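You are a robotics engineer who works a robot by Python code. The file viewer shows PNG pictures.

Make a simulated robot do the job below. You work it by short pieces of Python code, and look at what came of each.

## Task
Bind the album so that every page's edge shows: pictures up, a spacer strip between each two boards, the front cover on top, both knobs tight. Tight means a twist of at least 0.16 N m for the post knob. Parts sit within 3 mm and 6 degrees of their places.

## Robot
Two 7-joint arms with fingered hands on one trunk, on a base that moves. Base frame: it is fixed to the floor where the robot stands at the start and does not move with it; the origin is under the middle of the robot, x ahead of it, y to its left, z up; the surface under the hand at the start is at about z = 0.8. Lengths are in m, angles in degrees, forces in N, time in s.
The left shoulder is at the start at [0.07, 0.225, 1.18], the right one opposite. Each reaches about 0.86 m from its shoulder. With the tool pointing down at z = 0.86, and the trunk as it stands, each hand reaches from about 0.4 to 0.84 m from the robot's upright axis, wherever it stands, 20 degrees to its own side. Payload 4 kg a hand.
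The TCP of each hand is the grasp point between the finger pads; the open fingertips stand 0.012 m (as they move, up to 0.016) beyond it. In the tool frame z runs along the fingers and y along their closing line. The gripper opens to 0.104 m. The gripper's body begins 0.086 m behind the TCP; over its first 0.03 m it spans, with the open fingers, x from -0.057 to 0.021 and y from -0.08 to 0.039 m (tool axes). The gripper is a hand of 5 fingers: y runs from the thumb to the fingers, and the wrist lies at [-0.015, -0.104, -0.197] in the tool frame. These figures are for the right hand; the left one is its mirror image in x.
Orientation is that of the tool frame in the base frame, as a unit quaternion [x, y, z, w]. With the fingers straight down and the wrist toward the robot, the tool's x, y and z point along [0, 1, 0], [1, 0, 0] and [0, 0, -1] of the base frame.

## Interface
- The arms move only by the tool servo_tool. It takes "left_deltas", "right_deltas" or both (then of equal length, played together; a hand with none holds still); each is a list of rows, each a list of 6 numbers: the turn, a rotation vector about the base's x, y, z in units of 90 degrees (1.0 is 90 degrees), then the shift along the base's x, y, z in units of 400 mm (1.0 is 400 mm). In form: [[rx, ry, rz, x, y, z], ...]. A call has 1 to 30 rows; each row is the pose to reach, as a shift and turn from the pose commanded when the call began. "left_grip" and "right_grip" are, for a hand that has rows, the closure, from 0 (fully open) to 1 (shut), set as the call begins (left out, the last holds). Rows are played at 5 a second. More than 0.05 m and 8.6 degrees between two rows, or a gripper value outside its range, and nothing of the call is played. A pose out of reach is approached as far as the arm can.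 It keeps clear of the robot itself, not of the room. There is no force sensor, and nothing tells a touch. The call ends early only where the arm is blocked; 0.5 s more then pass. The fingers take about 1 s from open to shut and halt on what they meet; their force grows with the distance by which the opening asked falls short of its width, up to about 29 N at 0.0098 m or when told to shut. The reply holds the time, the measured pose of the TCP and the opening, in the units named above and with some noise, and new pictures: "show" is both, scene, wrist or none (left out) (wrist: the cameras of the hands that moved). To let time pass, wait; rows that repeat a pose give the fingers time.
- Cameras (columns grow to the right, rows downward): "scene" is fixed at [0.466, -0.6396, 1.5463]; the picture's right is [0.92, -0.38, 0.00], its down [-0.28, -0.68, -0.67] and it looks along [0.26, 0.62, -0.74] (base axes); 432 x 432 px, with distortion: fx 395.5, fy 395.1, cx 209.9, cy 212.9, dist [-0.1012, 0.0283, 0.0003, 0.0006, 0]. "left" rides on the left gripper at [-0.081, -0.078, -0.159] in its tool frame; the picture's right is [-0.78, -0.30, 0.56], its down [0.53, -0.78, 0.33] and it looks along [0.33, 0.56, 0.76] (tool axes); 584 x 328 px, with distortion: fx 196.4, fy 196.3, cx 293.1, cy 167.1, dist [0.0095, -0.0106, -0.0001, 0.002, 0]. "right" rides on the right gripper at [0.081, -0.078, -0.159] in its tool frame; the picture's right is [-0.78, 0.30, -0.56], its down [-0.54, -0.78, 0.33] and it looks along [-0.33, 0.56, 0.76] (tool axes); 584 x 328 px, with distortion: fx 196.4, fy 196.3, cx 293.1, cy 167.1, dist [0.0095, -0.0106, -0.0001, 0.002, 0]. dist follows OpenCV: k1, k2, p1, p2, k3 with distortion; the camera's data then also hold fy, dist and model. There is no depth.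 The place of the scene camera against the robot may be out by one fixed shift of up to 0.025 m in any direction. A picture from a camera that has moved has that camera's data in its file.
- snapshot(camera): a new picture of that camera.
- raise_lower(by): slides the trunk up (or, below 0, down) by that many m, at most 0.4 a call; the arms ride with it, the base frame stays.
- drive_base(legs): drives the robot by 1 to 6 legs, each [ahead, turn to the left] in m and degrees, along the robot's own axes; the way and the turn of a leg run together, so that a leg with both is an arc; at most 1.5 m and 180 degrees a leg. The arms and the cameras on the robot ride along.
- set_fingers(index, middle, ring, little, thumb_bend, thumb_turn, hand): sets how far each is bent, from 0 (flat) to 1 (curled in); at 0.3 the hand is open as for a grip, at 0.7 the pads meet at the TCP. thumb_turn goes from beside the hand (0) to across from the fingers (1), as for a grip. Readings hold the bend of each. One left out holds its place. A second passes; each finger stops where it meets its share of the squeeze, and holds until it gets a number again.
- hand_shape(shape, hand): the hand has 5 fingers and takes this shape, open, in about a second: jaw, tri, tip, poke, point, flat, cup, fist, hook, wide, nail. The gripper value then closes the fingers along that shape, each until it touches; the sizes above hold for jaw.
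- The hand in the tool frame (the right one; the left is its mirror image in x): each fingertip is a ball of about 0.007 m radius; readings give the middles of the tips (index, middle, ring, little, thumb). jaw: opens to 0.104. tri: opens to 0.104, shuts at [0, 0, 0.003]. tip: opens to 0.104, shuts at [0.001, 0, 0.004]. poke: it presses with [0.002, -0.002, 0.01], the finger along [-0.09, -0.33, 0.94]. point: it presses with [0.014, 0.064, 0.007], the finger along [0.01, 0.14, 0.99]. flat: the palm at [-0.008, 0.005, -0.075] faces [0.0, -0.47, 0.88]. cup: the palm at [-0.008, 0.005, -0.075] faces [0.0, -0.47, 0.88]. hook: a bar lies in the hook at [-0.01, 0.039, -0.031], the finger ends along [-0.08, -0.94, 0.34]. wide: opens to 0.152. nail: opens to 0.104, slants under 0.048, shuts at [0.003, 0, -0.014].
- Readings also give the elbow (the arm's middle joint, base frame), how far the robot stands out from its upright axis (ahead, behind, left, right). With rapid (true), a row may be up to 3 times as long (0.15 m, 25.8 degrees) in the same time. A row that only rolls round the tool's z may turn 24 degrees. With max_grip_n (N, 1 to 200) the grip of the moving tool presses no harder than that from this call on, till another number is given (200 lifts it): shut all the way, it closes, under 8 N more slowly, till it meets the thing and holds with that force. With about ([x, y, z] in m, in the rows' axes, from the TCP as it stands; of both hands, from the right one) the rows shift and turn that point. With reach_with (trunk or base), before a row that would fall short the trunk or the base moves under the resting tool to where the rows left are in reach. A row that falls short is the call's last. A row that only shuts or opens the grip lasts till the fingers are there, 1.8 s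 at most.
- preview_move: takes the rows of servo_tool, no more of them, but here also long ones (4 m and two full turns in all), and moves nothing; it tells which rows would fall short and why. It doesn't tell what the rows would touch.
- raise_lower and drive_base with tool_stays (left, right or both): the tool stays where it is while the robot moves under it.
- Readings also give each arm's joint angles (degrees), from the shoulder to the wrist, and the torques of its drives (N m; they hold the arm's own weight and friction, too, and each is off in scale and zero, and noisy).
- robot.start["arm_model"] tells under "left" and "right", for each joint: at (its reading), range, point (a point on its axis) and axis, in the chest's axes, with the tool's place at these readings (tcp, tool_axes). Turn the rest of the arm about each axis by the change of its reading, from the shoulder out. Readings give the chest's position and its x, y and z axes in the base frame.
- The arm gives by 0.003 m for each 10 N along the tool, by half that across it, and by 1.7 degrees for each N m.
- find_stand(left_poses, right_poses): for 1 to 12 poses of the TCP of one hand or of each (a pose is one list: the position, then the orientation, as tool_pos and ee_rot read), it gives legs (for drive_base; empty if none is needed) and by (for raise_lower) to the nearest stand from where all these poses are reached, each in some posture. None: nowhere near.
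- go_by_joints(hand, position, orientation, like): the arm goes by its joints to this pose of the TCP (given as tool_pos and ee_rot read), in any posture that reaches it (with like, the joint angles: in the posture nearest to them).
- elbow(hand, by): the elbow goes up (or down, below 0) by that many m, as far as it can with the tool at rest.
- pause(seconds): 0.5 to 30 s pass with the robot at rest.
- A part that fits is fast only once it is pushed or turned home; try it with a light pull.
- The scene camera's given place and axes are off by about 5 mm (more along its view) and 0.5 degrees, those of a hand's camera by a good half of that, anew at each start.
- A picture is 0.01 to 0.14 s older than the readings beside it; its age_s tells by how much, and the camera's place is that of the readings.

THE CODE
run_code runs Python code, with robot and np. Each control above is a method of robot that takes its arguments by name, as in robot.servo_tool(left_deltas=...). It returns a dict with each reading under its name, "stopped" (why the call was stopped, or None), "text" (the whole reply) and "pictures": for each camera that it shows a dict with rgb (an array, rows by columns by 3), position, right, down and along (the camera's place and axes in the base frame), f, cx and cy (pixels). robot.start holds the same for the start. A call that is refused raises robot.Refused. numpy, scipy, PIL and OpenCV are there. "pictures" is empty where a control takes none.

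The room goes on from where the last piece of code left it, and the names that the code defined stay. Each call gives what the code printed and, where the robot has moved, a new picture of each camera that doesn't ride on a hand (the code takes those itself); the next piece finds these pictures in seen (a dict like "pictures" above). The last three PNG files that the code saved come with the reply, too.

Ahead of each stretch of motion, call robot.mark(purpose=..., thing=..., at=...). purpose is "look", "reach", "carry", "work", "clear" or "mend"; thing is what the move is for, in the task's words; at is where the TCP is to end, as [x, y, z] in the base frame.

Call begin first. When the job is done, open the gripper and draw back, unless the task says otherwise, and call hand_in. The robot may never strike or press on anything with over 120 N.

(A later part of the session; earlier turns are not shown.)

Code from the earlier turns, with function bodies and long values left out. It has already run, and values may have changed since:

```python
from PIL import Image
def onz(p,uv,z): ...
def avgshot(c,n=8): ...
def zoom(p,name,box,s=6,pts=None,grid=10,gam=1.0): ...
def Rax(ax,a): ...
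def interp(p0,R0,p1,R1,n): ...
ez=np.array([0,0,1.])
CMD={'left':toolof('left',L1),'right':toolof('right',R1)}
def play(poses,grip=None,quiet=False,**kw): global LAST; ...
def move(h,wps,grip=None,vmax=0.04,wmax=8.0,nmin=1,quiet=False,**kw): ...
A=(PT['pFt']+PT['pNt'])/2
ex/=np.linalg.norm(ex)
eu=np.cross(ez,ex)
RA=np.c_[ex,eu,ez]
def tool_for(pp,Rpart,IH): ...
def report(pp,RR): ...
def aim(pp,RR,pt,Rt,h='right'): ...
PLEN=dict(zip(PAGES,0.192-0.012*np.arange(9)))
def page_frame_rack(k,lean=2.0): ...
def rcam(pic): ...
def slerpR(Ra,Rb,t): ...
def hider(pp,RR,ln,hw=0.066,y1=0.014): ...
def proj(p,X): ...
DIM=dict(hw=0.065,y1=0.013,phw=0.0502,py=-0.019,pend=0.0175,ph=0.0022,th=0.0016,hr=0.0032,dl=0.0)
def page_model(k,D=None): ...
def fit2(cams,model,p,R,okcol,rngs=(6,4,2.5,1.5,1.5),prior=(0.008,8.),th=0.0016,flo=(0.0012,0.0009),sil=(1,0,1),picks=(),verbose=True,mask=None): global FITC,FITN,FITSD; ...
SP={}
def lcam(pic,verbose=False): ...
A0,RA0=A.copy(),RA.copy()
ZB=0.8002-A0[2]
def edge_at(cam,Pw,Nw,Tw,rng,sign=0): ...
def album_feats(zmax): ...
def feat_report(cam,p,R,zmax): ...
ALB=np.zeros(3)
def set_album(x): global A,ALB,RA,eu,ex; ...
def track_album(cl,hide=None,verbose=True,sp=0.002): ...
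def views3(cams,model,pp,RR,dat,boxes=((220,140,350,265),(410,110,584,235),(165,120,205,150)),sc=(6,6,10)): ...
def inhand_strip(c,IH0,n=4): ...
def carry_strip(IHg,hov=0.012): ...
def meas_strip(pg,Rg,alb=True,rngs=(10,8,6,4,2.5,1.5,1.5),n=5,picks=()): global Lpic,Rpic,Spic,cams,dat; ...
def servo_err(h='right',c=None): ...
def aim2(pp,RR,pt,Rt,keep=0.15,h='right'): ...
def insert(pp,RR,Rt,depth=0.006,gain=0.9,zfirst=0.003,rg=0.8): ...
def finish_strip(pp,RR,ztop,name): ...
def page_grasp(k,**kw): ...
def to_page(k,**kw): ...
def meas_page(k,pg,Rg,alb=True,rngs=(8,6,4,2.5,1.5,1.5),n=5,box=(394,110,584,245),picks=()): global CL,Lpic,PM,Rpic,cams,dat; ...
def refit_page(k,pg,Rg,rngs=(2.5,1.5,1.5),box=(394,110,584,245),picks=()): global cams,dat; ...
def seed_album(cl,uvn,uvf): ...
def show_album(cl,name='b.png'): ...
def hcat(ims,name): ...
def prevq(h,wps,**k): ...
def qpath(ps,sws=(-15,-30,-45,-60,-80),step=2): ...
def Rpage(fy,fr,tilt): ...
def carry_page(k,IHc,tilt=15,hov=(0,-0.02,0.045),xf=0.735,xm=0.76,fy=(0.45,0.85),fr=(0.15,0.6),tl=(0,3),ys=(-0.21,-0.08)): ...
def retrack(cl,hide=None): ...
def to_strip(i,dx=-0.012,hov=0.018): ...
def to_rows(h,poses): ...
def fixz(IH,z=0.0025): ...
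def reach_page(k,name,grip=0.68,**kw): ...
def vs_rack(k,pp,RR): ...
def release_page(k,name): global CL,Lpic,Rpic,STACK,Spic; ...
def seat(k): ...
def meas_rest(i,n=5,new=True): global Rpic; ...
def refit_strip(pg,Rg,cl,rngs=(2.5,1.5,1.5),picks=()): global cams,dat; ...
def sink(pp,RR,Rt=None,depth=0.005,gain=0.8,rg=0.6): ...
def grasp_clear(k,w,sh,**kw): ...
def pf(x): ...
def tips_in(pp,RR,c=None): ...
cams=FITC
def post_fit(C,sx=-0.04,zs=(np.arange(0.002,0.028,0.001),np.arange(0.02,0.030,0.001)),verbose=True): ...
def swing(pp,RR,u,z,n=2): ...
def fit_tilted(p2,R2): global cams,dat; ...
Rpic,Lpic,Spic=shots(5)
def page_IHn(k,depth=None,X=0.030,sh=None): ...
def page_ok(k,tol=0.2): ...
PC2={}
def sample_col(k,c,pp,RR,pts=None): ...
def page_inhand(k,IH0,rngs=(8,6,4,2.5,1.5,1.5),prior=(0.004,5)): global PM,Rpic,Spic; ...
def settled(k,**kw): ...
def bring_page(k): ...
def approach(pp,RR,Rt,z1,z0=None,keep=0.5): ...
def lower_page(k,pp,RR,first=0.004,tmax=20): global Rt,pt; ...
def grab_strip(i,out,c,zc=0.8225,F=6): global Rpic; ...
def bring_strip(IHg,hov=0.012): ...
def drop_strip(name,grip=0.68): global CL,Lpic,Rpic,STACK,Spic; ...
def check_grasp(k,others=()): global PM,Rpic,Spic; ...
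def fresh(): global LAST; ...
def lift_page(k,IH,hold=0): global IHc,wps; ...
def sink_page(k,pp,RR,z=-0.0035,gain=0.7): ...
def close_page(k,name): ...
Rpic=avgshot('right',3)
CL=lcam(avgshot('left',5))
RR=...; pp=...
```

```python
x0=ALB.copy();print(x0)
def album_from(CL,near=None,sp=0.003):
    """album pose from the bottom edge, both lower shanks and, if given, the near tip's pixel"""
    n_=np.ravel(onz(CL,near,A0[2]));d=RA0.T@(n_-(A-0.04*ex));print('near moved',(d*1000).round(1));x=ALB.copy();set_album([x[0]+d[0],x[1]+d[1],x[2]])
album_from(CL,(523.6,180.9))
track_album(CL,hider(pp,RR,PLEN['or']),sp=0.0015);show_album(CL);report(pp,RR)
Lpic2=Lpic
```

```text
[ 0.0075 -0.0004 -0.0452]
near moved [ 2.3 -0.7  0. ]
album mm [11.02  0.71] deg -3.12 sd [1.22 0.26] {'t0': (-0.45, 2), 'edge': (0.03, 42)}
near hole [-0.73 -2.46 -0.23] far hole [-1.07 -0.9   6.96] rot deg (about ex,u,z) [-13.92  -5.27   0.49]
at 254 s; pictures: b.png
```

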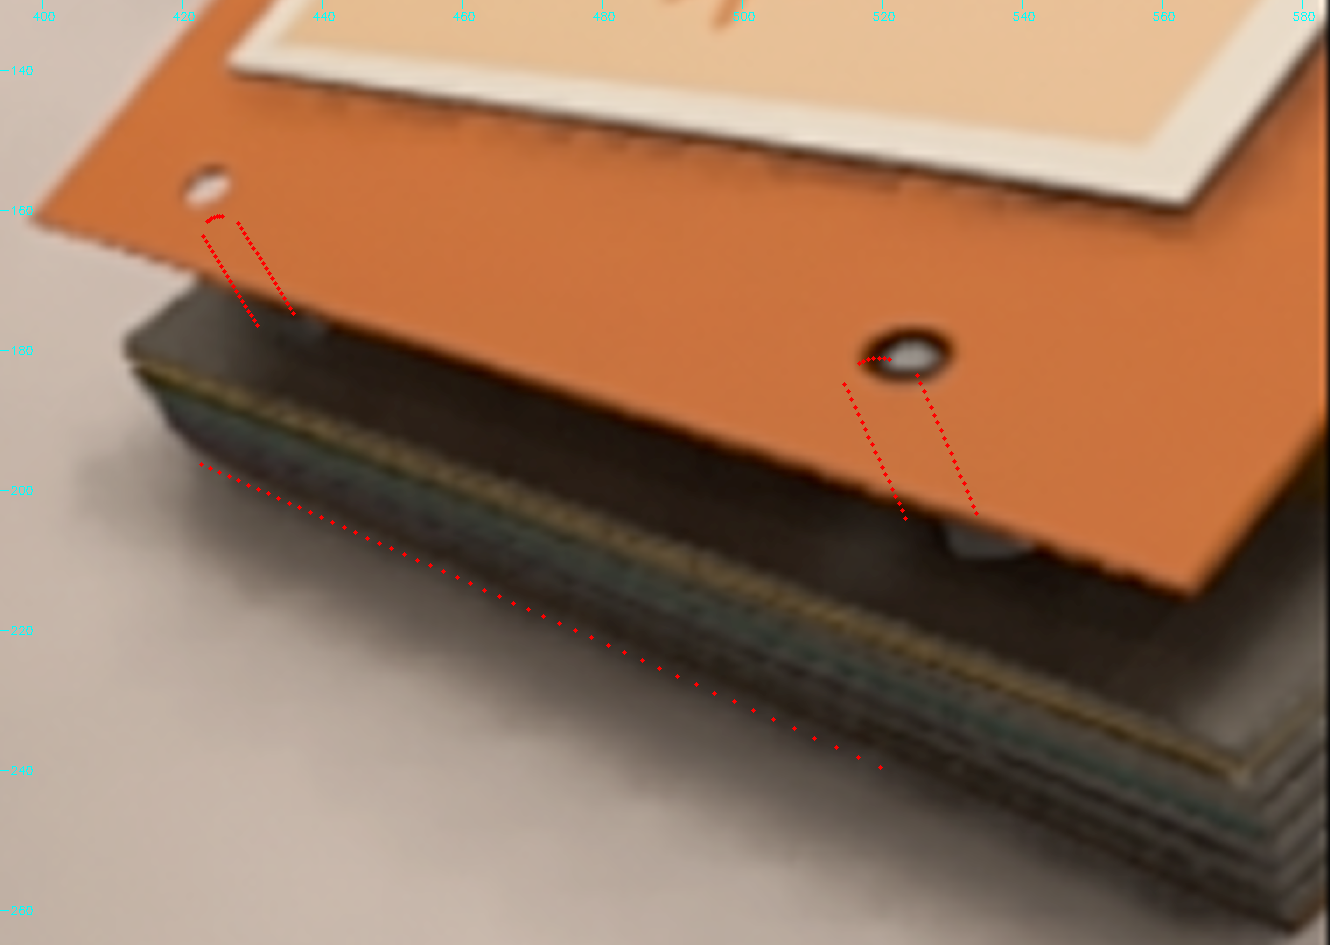

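```python
set_album(x0);hd=hider(pp,RR,PLEN['or'])
p2,R2,d=fit2([cams[0],CL],page_model('ye'),np.r_[(A+0.002*ex)[:2],0.8225],RA,page_ok('ye'),rngs=(3,2,1.5),prior=(0.003,0.7),th=DIM['th'],flo=(1e-5,1e-5),mask=lambda j,c,P:hd(c,P)|(P[:,2]>0.8235)&(j==1));report(p2,R2)
F=album_feats(0.02)
zs=np.arange(0.016,0.023,0.001)
o=[]
for dx,du in((0,0),(2.3,-0.7)):
    ring=np.vstack([A+(s*0.04+dx/1000)*ex+du/1000*eu+0.0024*np.c_[np.cos(np.arange(12)*np.pi/6),np.sin(np.arange(12)*np.pi/6),np.zeros(12)]-(A[2]-0.8248)*ez for s in(-1,1)]+[A+RA@[s*0.065+dx/1000,0.013+du/1000,ZB] for s in(-1,1)])
    o.append(zoom(CL,None,(405,165,584,270),10,gam=.55,pts=proj(CL,ring)))
Image.fromarray(o[1]).save('b.png');Image.fromarray(o[0]).save('c.png')
```

```text
fit n [64, 0] inl [59, 0] sd mm [0.6  0.9  1.46] deg [0.63 0.68 0.33] rcam [-0.  0.  0.]
near hole [  2.8   -0.91 -24.14] far hole [  2.8   -0.88 -24.07] rot deg (about ex,u,z) [-0.22 -0.05  0.03]
at 254 s; pictures: b.png, c.png
```

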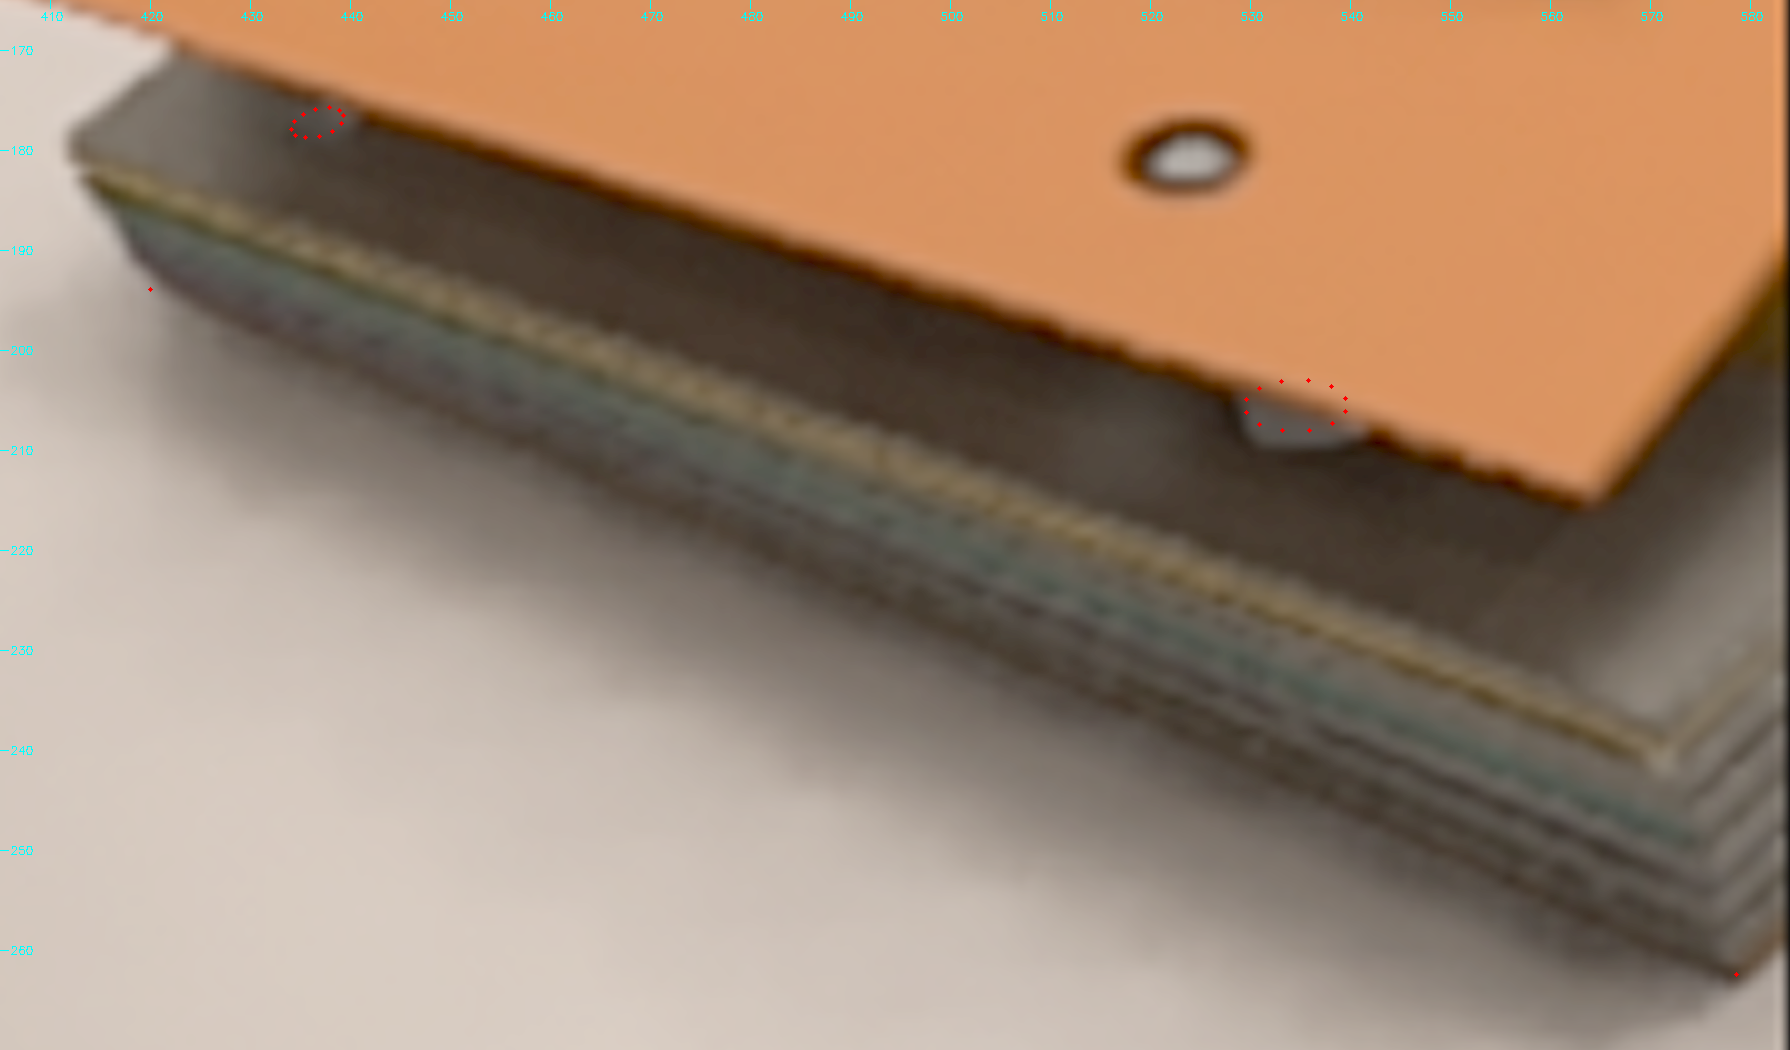

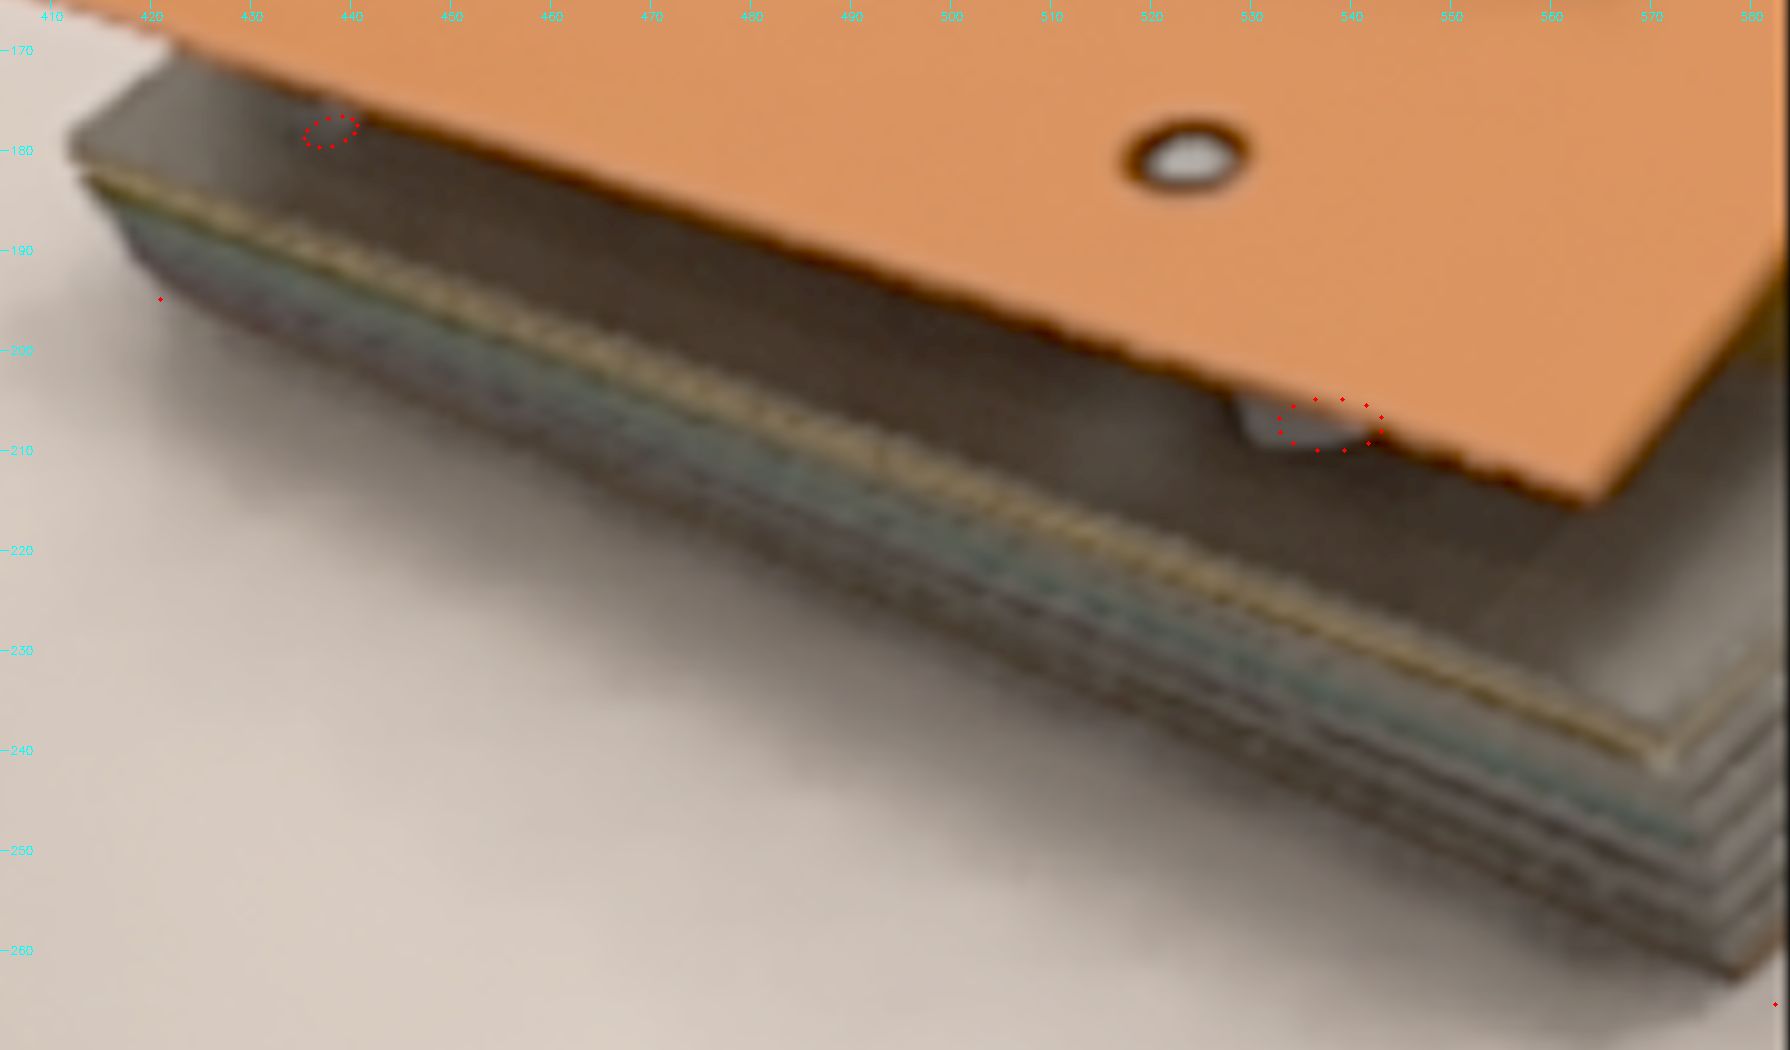

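```python
d=RA0.T@(0.0022*ex-0.0005*eu);set_album([x0[0]+d[0],x0[1]+d[1],x0[2]]);report(pp,RR)
Rt=RA@Rax([1,0,0],-14.5)@Rax([0,1,0],-2.0);pt=A+[0,0,-0.0045]+0.0002*ex
r=play({'right':interp(*CMD['right'],*aim(pp,RR,pt,Rt),3)});print(r['right_fingertips'])
pp,RR=meas_page('or',pt,Rt,alb=False)
```

```text
near hole [ 0.47 -0.34 -0.23] far hole [0.14 0.49 6.96] rot deg (about ex,u,z) [-13.94  -5.2   -0.04]
t 255.0 stopped=None
 right p=[0.7418 0.1475 0.8682] dp=[-0.1  1.2  0.7] dR=[0.02 0.28 0.29] w=0.0000 q=[43.2, 11.7, -33.5, 75.3, 57.7, -84.0, 128.6] elbow=[0.5022, -0.2009, 0.9565]
[[0.0093, 0.0053, 0.0039], [-0.0109, 0.0053, 0.004], [-0.0278, 0.0027, 0.0], [-0.0422, 0.0033, -0.0129], [0.0012, -0.0084, 0.0028]]
fit n [135, 172] inl [128, 156] sd mm [0.2  0.33 0.3 ] deg [0.12 0.12 0.09] rcam [-1.1  0.7 -0.1]
near hole [ 0.73  0.38 -8.53] far hole [ 0.61  0.83 -4.3 ] rot deg (about ex,u,z) [-16.55  -3.06  -0.12]
at 255 s; pictures: scene, a.png
```

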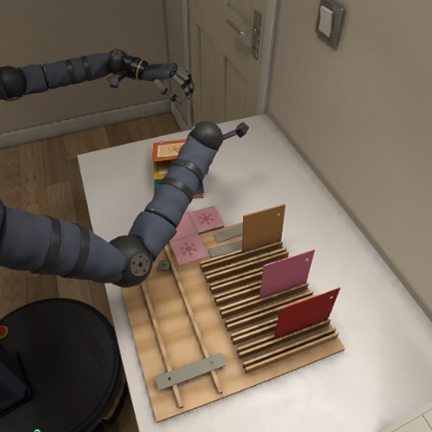

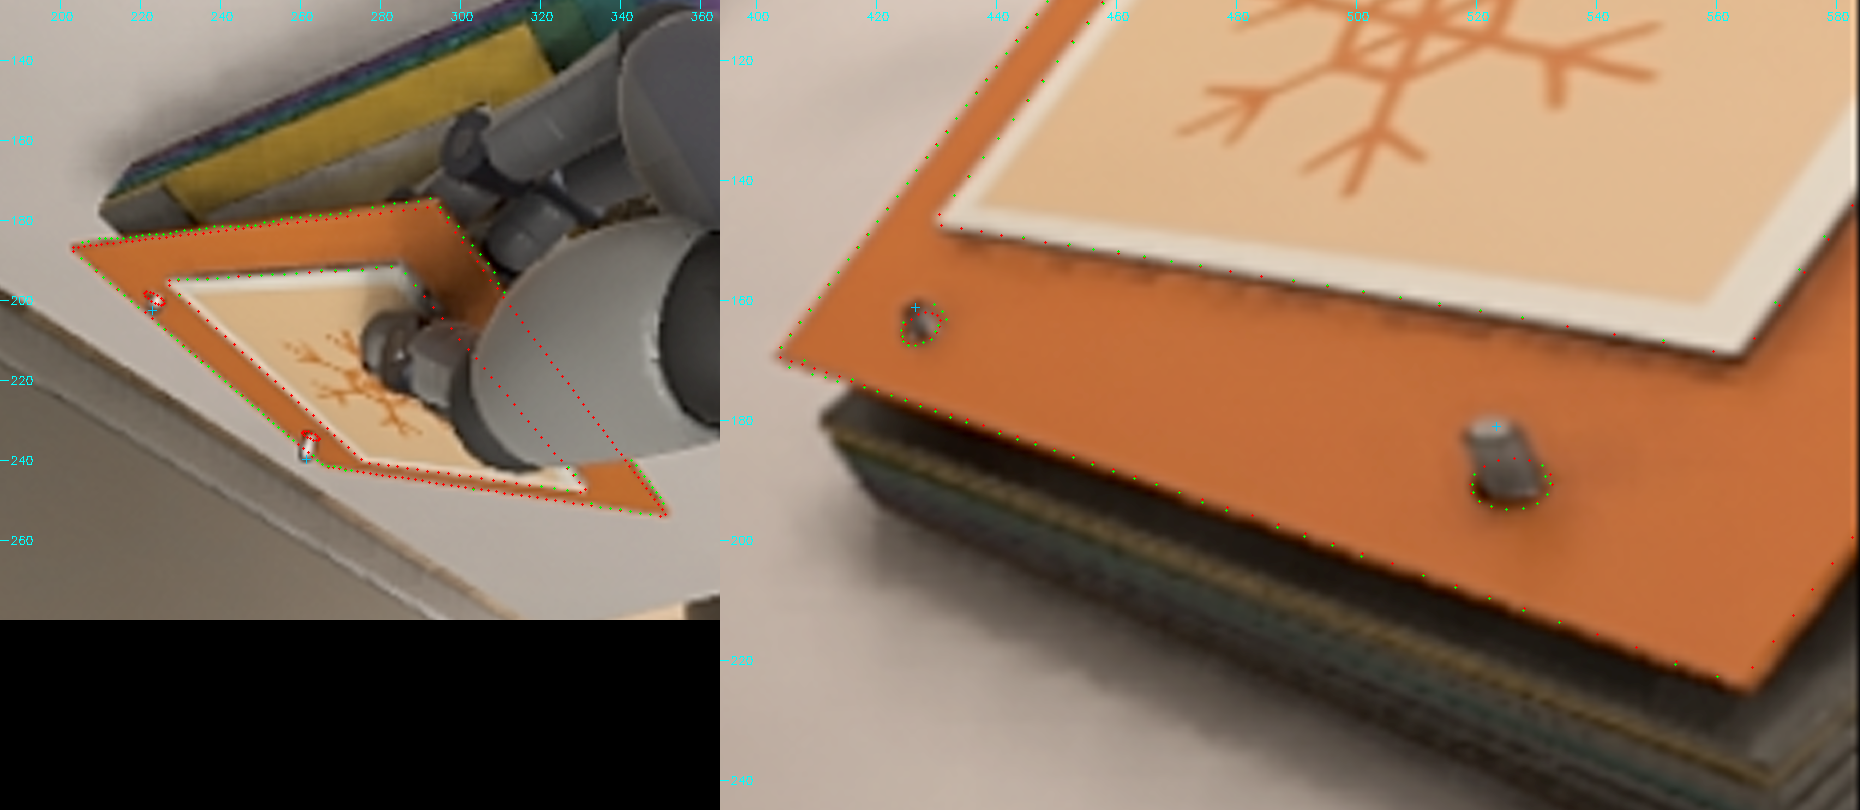

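```python
import inspect
robot.mark(purpose='carry',thing='orange page',at=(CMD['right'][0]-[0,0,0.008]).tolist())
pp,RR=lower_page('or',pp,RR,first=0.002)
```

```text
tilt 20 up 0.005 (0.003316915881812387, 'layer5', 2, 0)
t 256.5 stopped=None
 right p=[0.7436 0.1467 0.8661] dp=[ 0.9 -0.5 -1.1] dR=[-0.07  0.13  0.03] w=0.0000 q=[45.7, 10.5, -33.9, 71.9, 58.2, -87.4, 130.6] elbow=[0.5117, -0.1914, 0.9639]
[[0.0114, 0.0032, 0.0029], [-0.0119, 0.0032, 0.0032], [-0.0278, 0.0026, 0.0004], [-0.0422, 0.003, -0.0123], [0.0023, -0.01, 0.0032]]
fit n [141, 182] inl [124, 165] sd mm [0.2  0.33 0.31] deg [0.13 0.12 0.09] rcam [-1.   0.5 -0.3]
near hole [ 2.57  1.27 -9.45] far hole [ 2.56  0.34 -9.57] rot deg (about ex,u,z) [-19.19   0.2   -0.64]
at 257 s; pictures: scene, a.png
```

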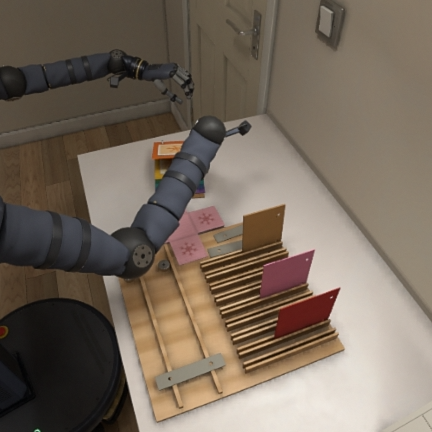

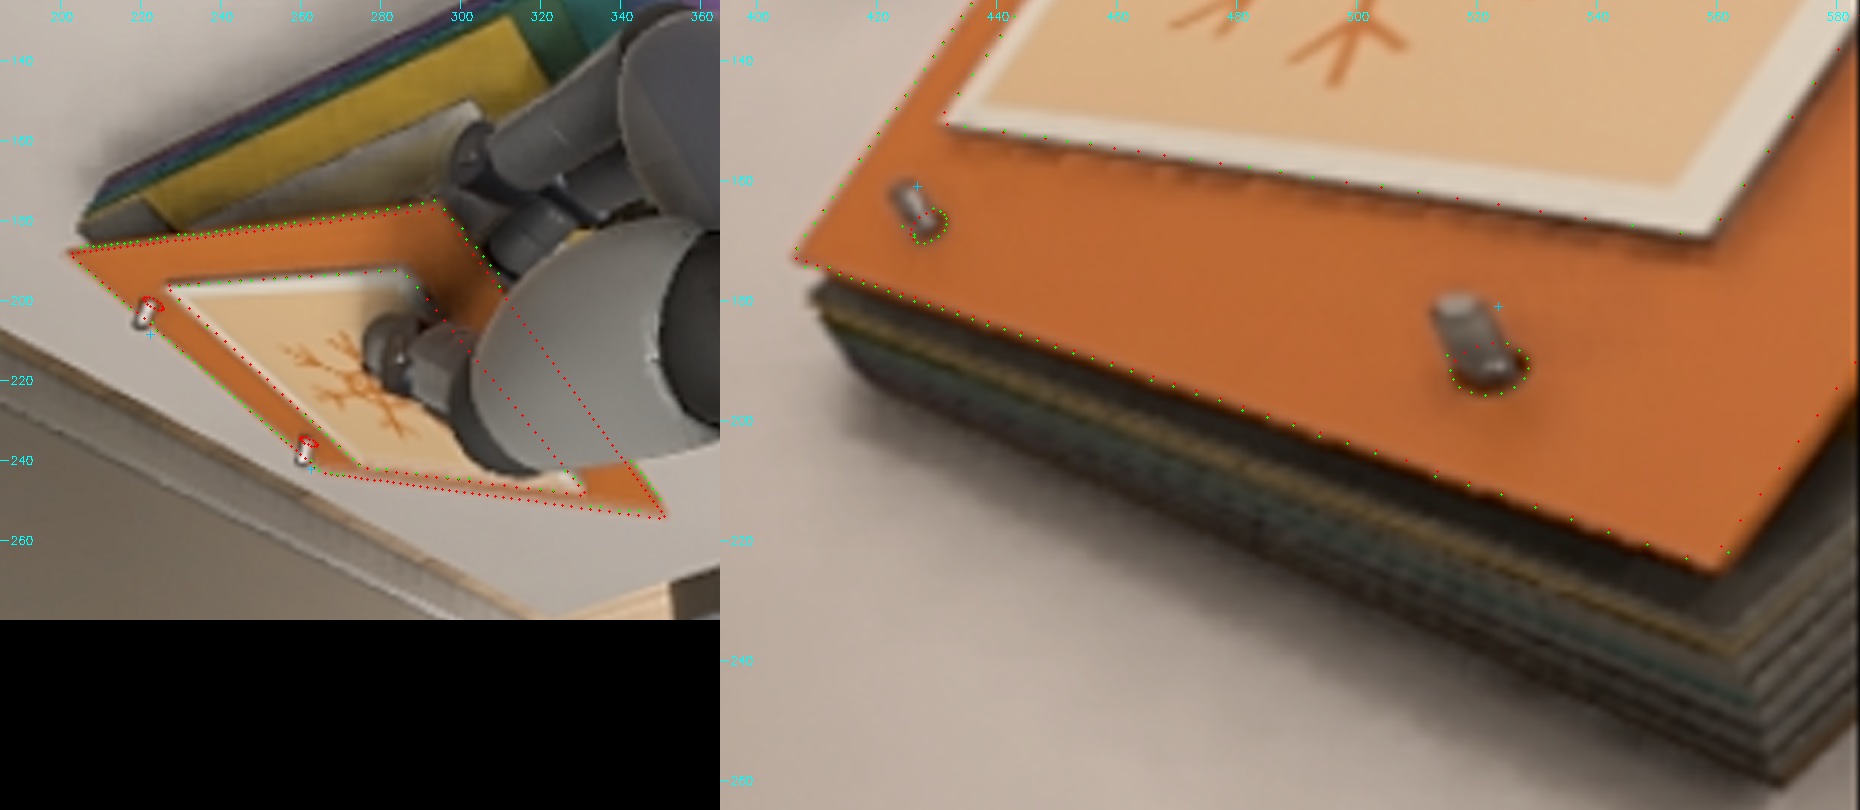

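```python
release_page('or','orange page'); seat('or')
```

```text
8 (0.0035884444963512167, 'layer5', 2, 0) (True, 4, 'every row is in reach')
t 261.4 stopped=None
 right p=[0.7281 0.0994 0.8516] dp=[0.5 1.9 1.6] dR=[-0.12 -0.06  0.1 ] w=0.0266 q=[53.6, 14.7, -46.9, 70.9, 60.7, -98.9, 140.4] elbow=[0.5322, -0.2049, 1.0017]
album mm [13.24 -0.56] deg -2.78 sd [0.25 0.2 ] {'p0-1': (-0.01, 16), 'p0+1': (-0.09, 16), 't0': (-1.29, 2), 'p1-1': (0.04, 12), 'p1+1': (0.15, 16), 't1': (-0.1, 7), 'edge': (-0.07, 47)}
fit n [215, 192] inl [206, 183] sd mm [0.19 0.31 0.32] deg [0.1  0.1  0.09] rcam [-0.2  0.8 -0.4]
near hole [ -0.17   0.25 -21.12] far hole [ -0.17   1.03 -21.1 ] rot deg (about ex,u,z) [-0.04 -0.02  0.55]
top 0.8265 STACK 0.8266
at 261 s; pictures: scene, a.png
```

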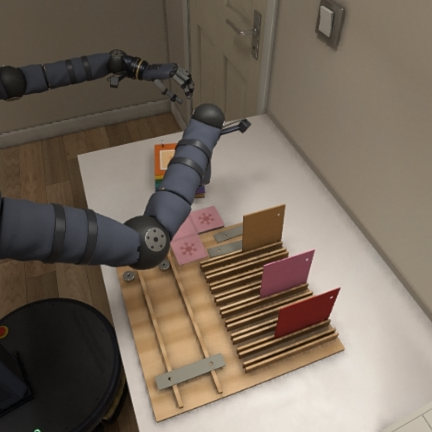

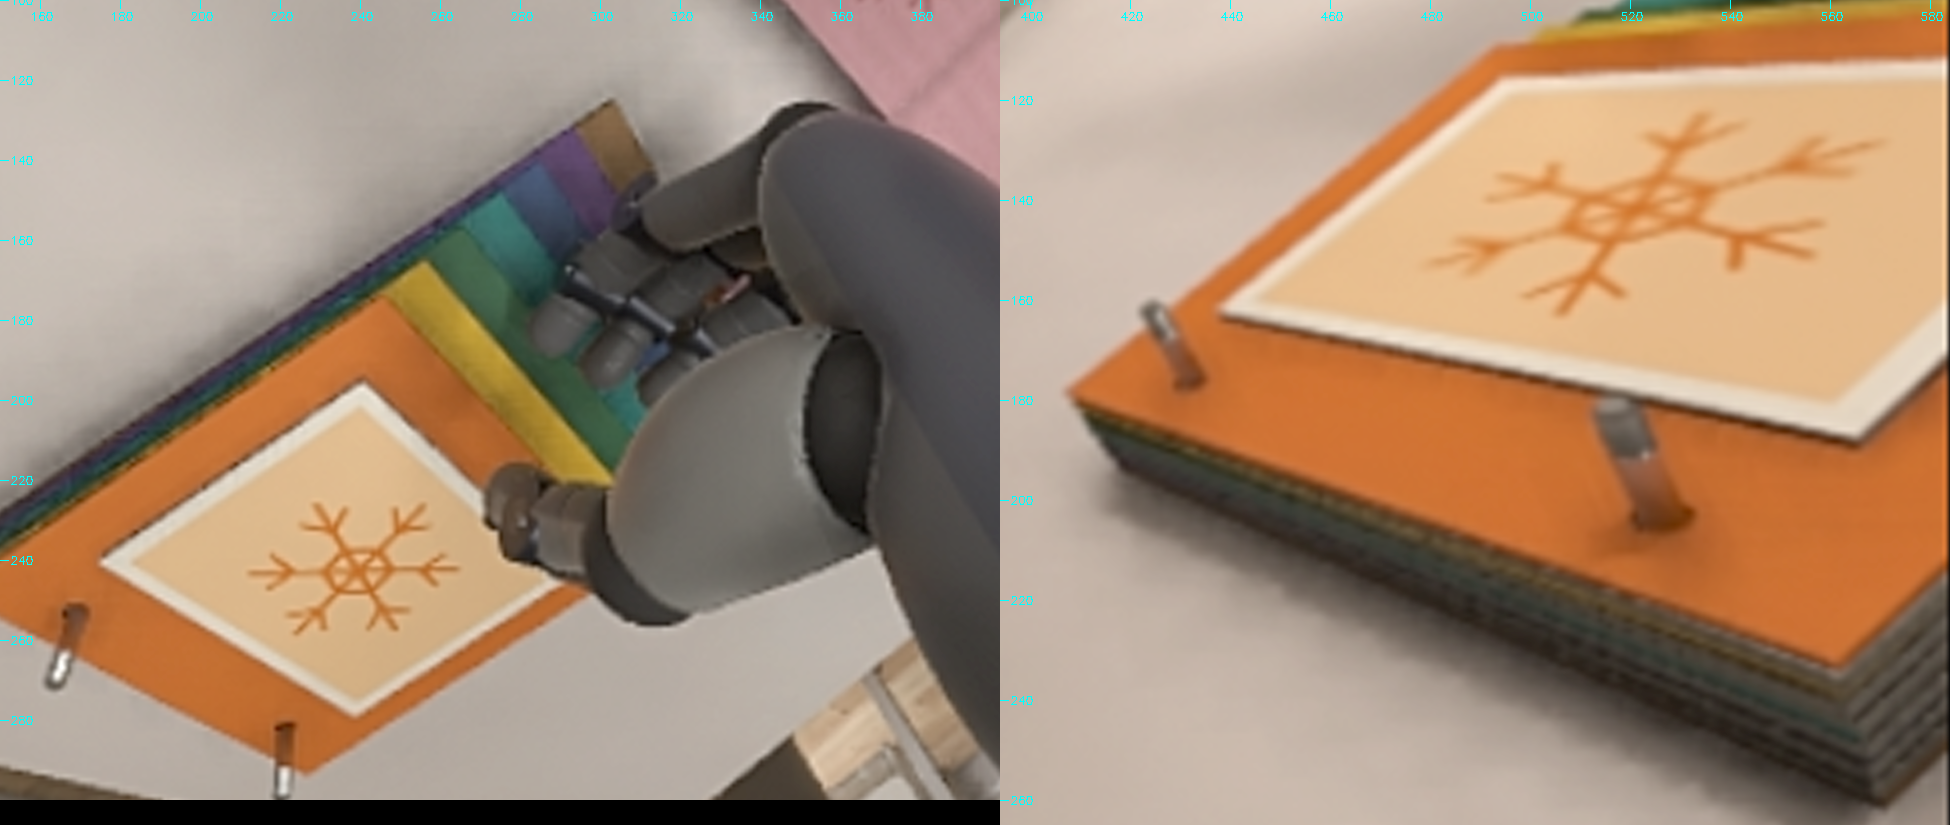

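```python
wps=to_strip(7);ok=prevq('right',wps);print(ok, SP[7][0], wps[-1][0])
if ok[0]:
    robot.mark(purpose='reach',thing='spacer strip 7',at=wps[-1][0].tolist())
    r=move('right',wps,grip=0.74)
    out,c=meas_rest(7)
```

```text
(True, 25, 'every row is in reach') [ 0.5493 -0.38    0.8201] [ 0.5373 -0.3796  0.8391]
t 266.9 stopped=None
 right p=[ 0.5399 -0.381   0.8384] dp=[ 2.6 -1.4 -0.7] dR=[-0.   -0.23 -0.04] w=0.0266 q=[48.7, 100.8, -83.0, 100.9, 136.6, -55.1, -102.9] elbow=[0.298, -0.5186, 1.2101]
7 inl 82 vs map [-1.  -3.9  0. ] in tool [-9.3 -2.1 16.9] yaw -0.6
tool - cmd [ 1.7 -1.8 -2.1]
at 267 s; pictures: scene, a.png
```

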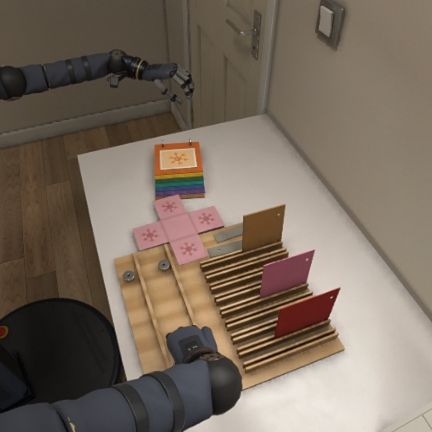

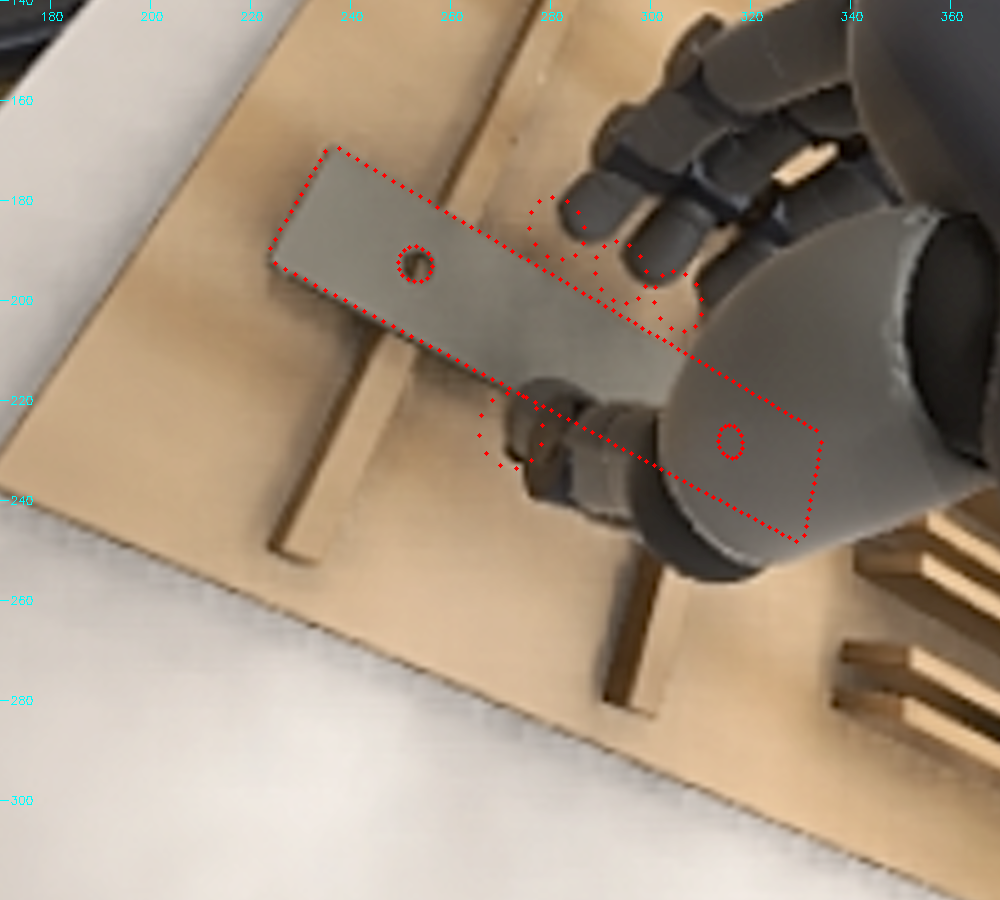

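```python
IHg=grab_strip(7,out,c)
```

```text
gap 20.0 shift y -1.9
before closing: inl [94] [-11.6  -0.4   1.2] zt 1.8
t 268.7 stopped=None
 right p=[ 0.5384 -0.3815  0.8226] dp=[1.1 0.1 0.1] dR=[-0.   -0.11 -0.15] w=0.0218 q=[47.9, 99.5, -84.7, 99.7, 137.3, -53.3, -104.9] elbow=[0.3016, -0.52, 1.2059]
[[0.0056, 0.0184, 0.0037], [-0.0109, 0.0179, 0.0041], [-0.028, 0.0166, -0.0006], [-0.0422, 0.0148, -0.0119], [0.0008, -0.0186, 0.0031]]
fit n [98] inl [84] sd mm [0.44 0.51 1.03] deg [1.46 0.91 0.48] rcam [-0. -0. -0.]
in hand [-13.5   0.6   4.8] [-1.2 -0.6 -4.3]
at 269 s; pictures: scene, a.png
```

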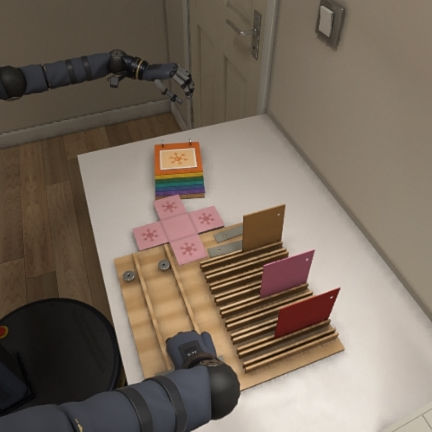

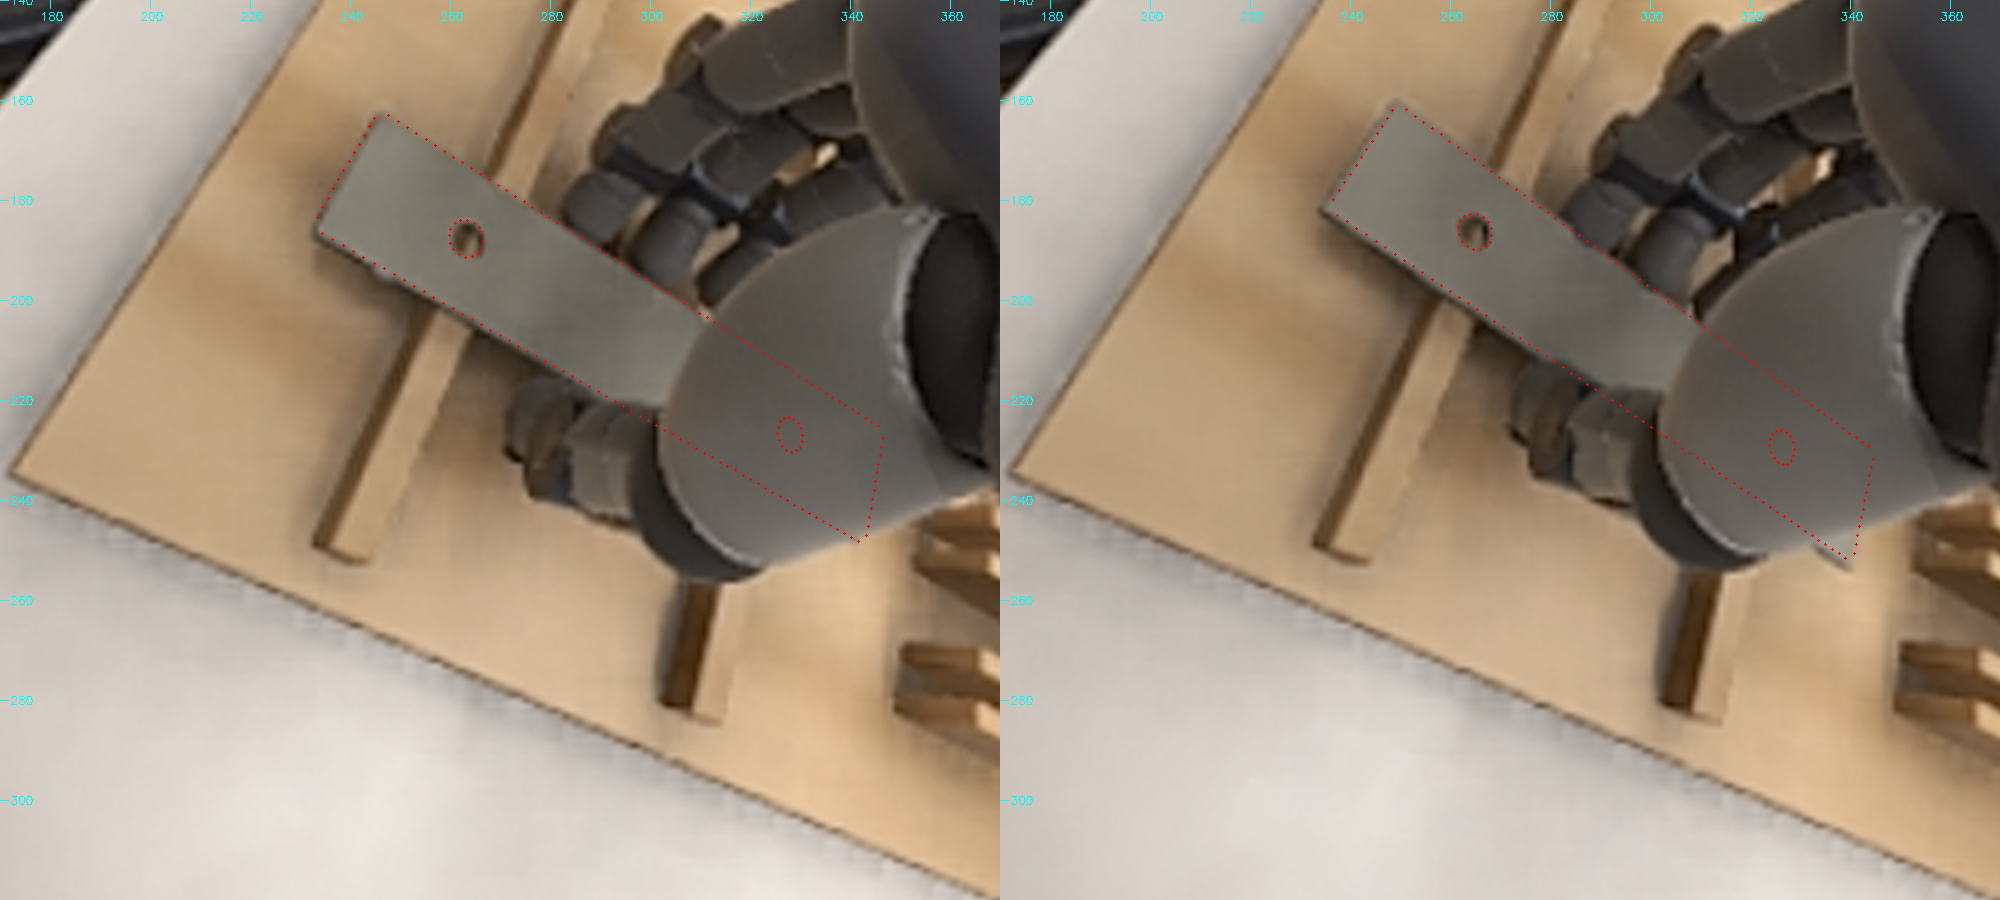

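```python
pp,RR=bring_strip(IHg)
```

```text
clear {'strips': (0.035, 0), 'pNt': (0.028, 16), 'pFt': (0.017, 17), 'layer2': (0.037, 17), 'layer3': (0.033, 17), 'layer4': (0.029, 17), 'layer5': (0.025, 17), 'layer6': (0.021, 17)}
21 every row is in reach
t 273.4 stopped=None
 right p=[0.7298 0.2417 0.862 ] dp=[-0.4 -1.3  0.3] dR=[-0.02 -0.05  0.24] w=0.0197 q=[67.7, 4.8, -73.9, 61.3, 69.9, -53.3, -13.2] elbow=[0.5634, -0.1354, 1.0621]
[[0.0056, 0.0184, 0.0037], [-0.0109, 0.0179, 0.0041], [-0.027, 0.0179, -0.0005], [-0.042, 0.0139, -0.0115], [-0.0006, -0.0186, 0.003]]
fit n [93, 90, 56] inl [71, 79, 55] sd mm [0.25 0.42 0.36] deg [0.5  0.27 0.21] rcam [-1.3 -0.5  0.3]
near hole [ 1.01 -1.58 10.75] far hole [ 0.99 -0.62  9.35] rot deg (about ex,u,z) [0.3  1.   0.69]
at 273 s; pictures: scene, a.png
```

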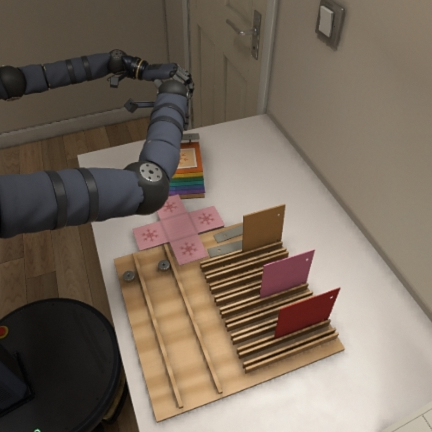

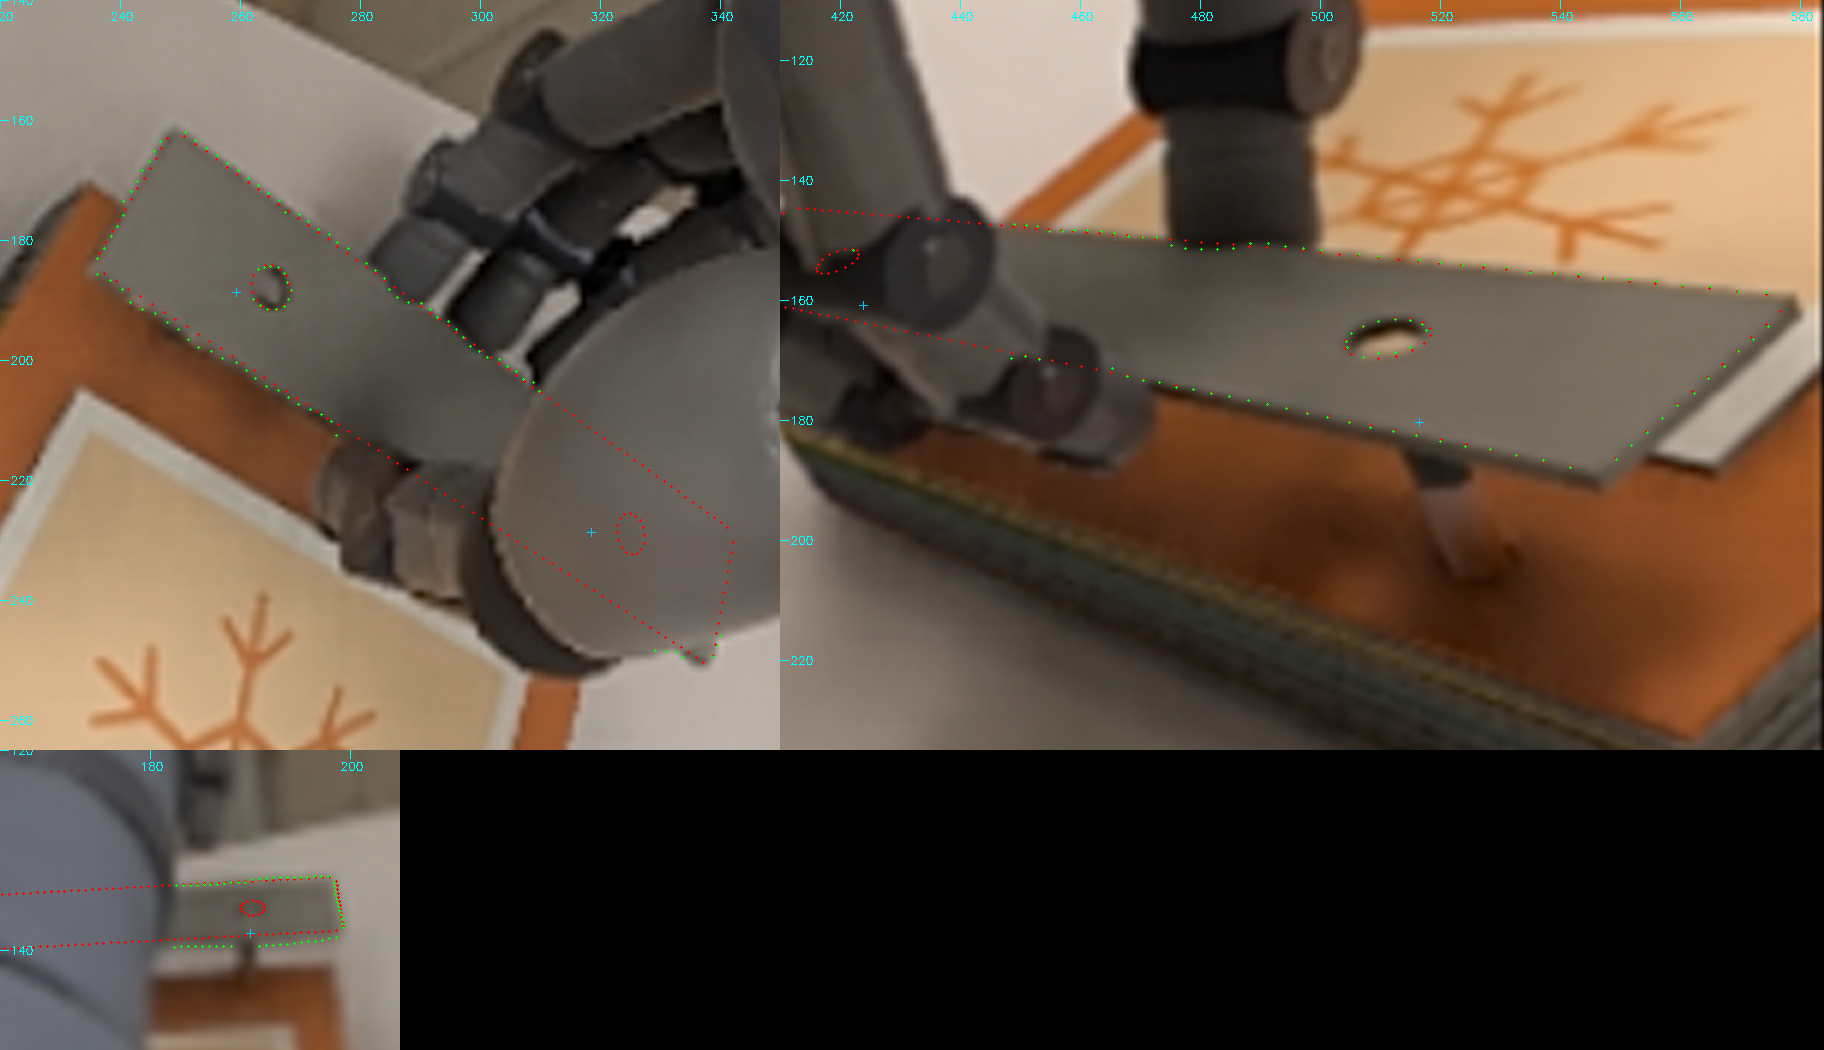

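```python
Rt=slerpR(RR,RA,0.8); approach(pp,RR,Rt,0.004,keep=0.2)
pp,RR=meas_strip(A+[0,0,0.004],RA,alb=False)
```

```text
servo err [-0.3 -1.2 -0.2]
(0.01471592339356854, 'layer6', 16, 0)
t 274.5 stopped=None
 right p=[0.7305 0.2437 0.8542] dp=[ 1.2  0.1 -1.1] dR=[ 0.36 -0.15 -0.16] w=0.0208 q=[67.2, 4.6, -74.7, 61.5, 67.9, -52.3, -11.5] elbow=[0.5615, -0.1369, 1.0575]
fit n [98, 90, 64] inl [78, 79, 54] sd mm [0.24 0.42 0.38] deg [0.54 0.31 0.22] rcam [-0.7 -0.1  0. ]
near hole [0.3  1.   3.28] far hole [ 0.26 -1.57  3.2 ] rot deg (about ex,u,z) [-0.78  0.07 -1.84]
at 274 s; pictures: scene, a.png
```

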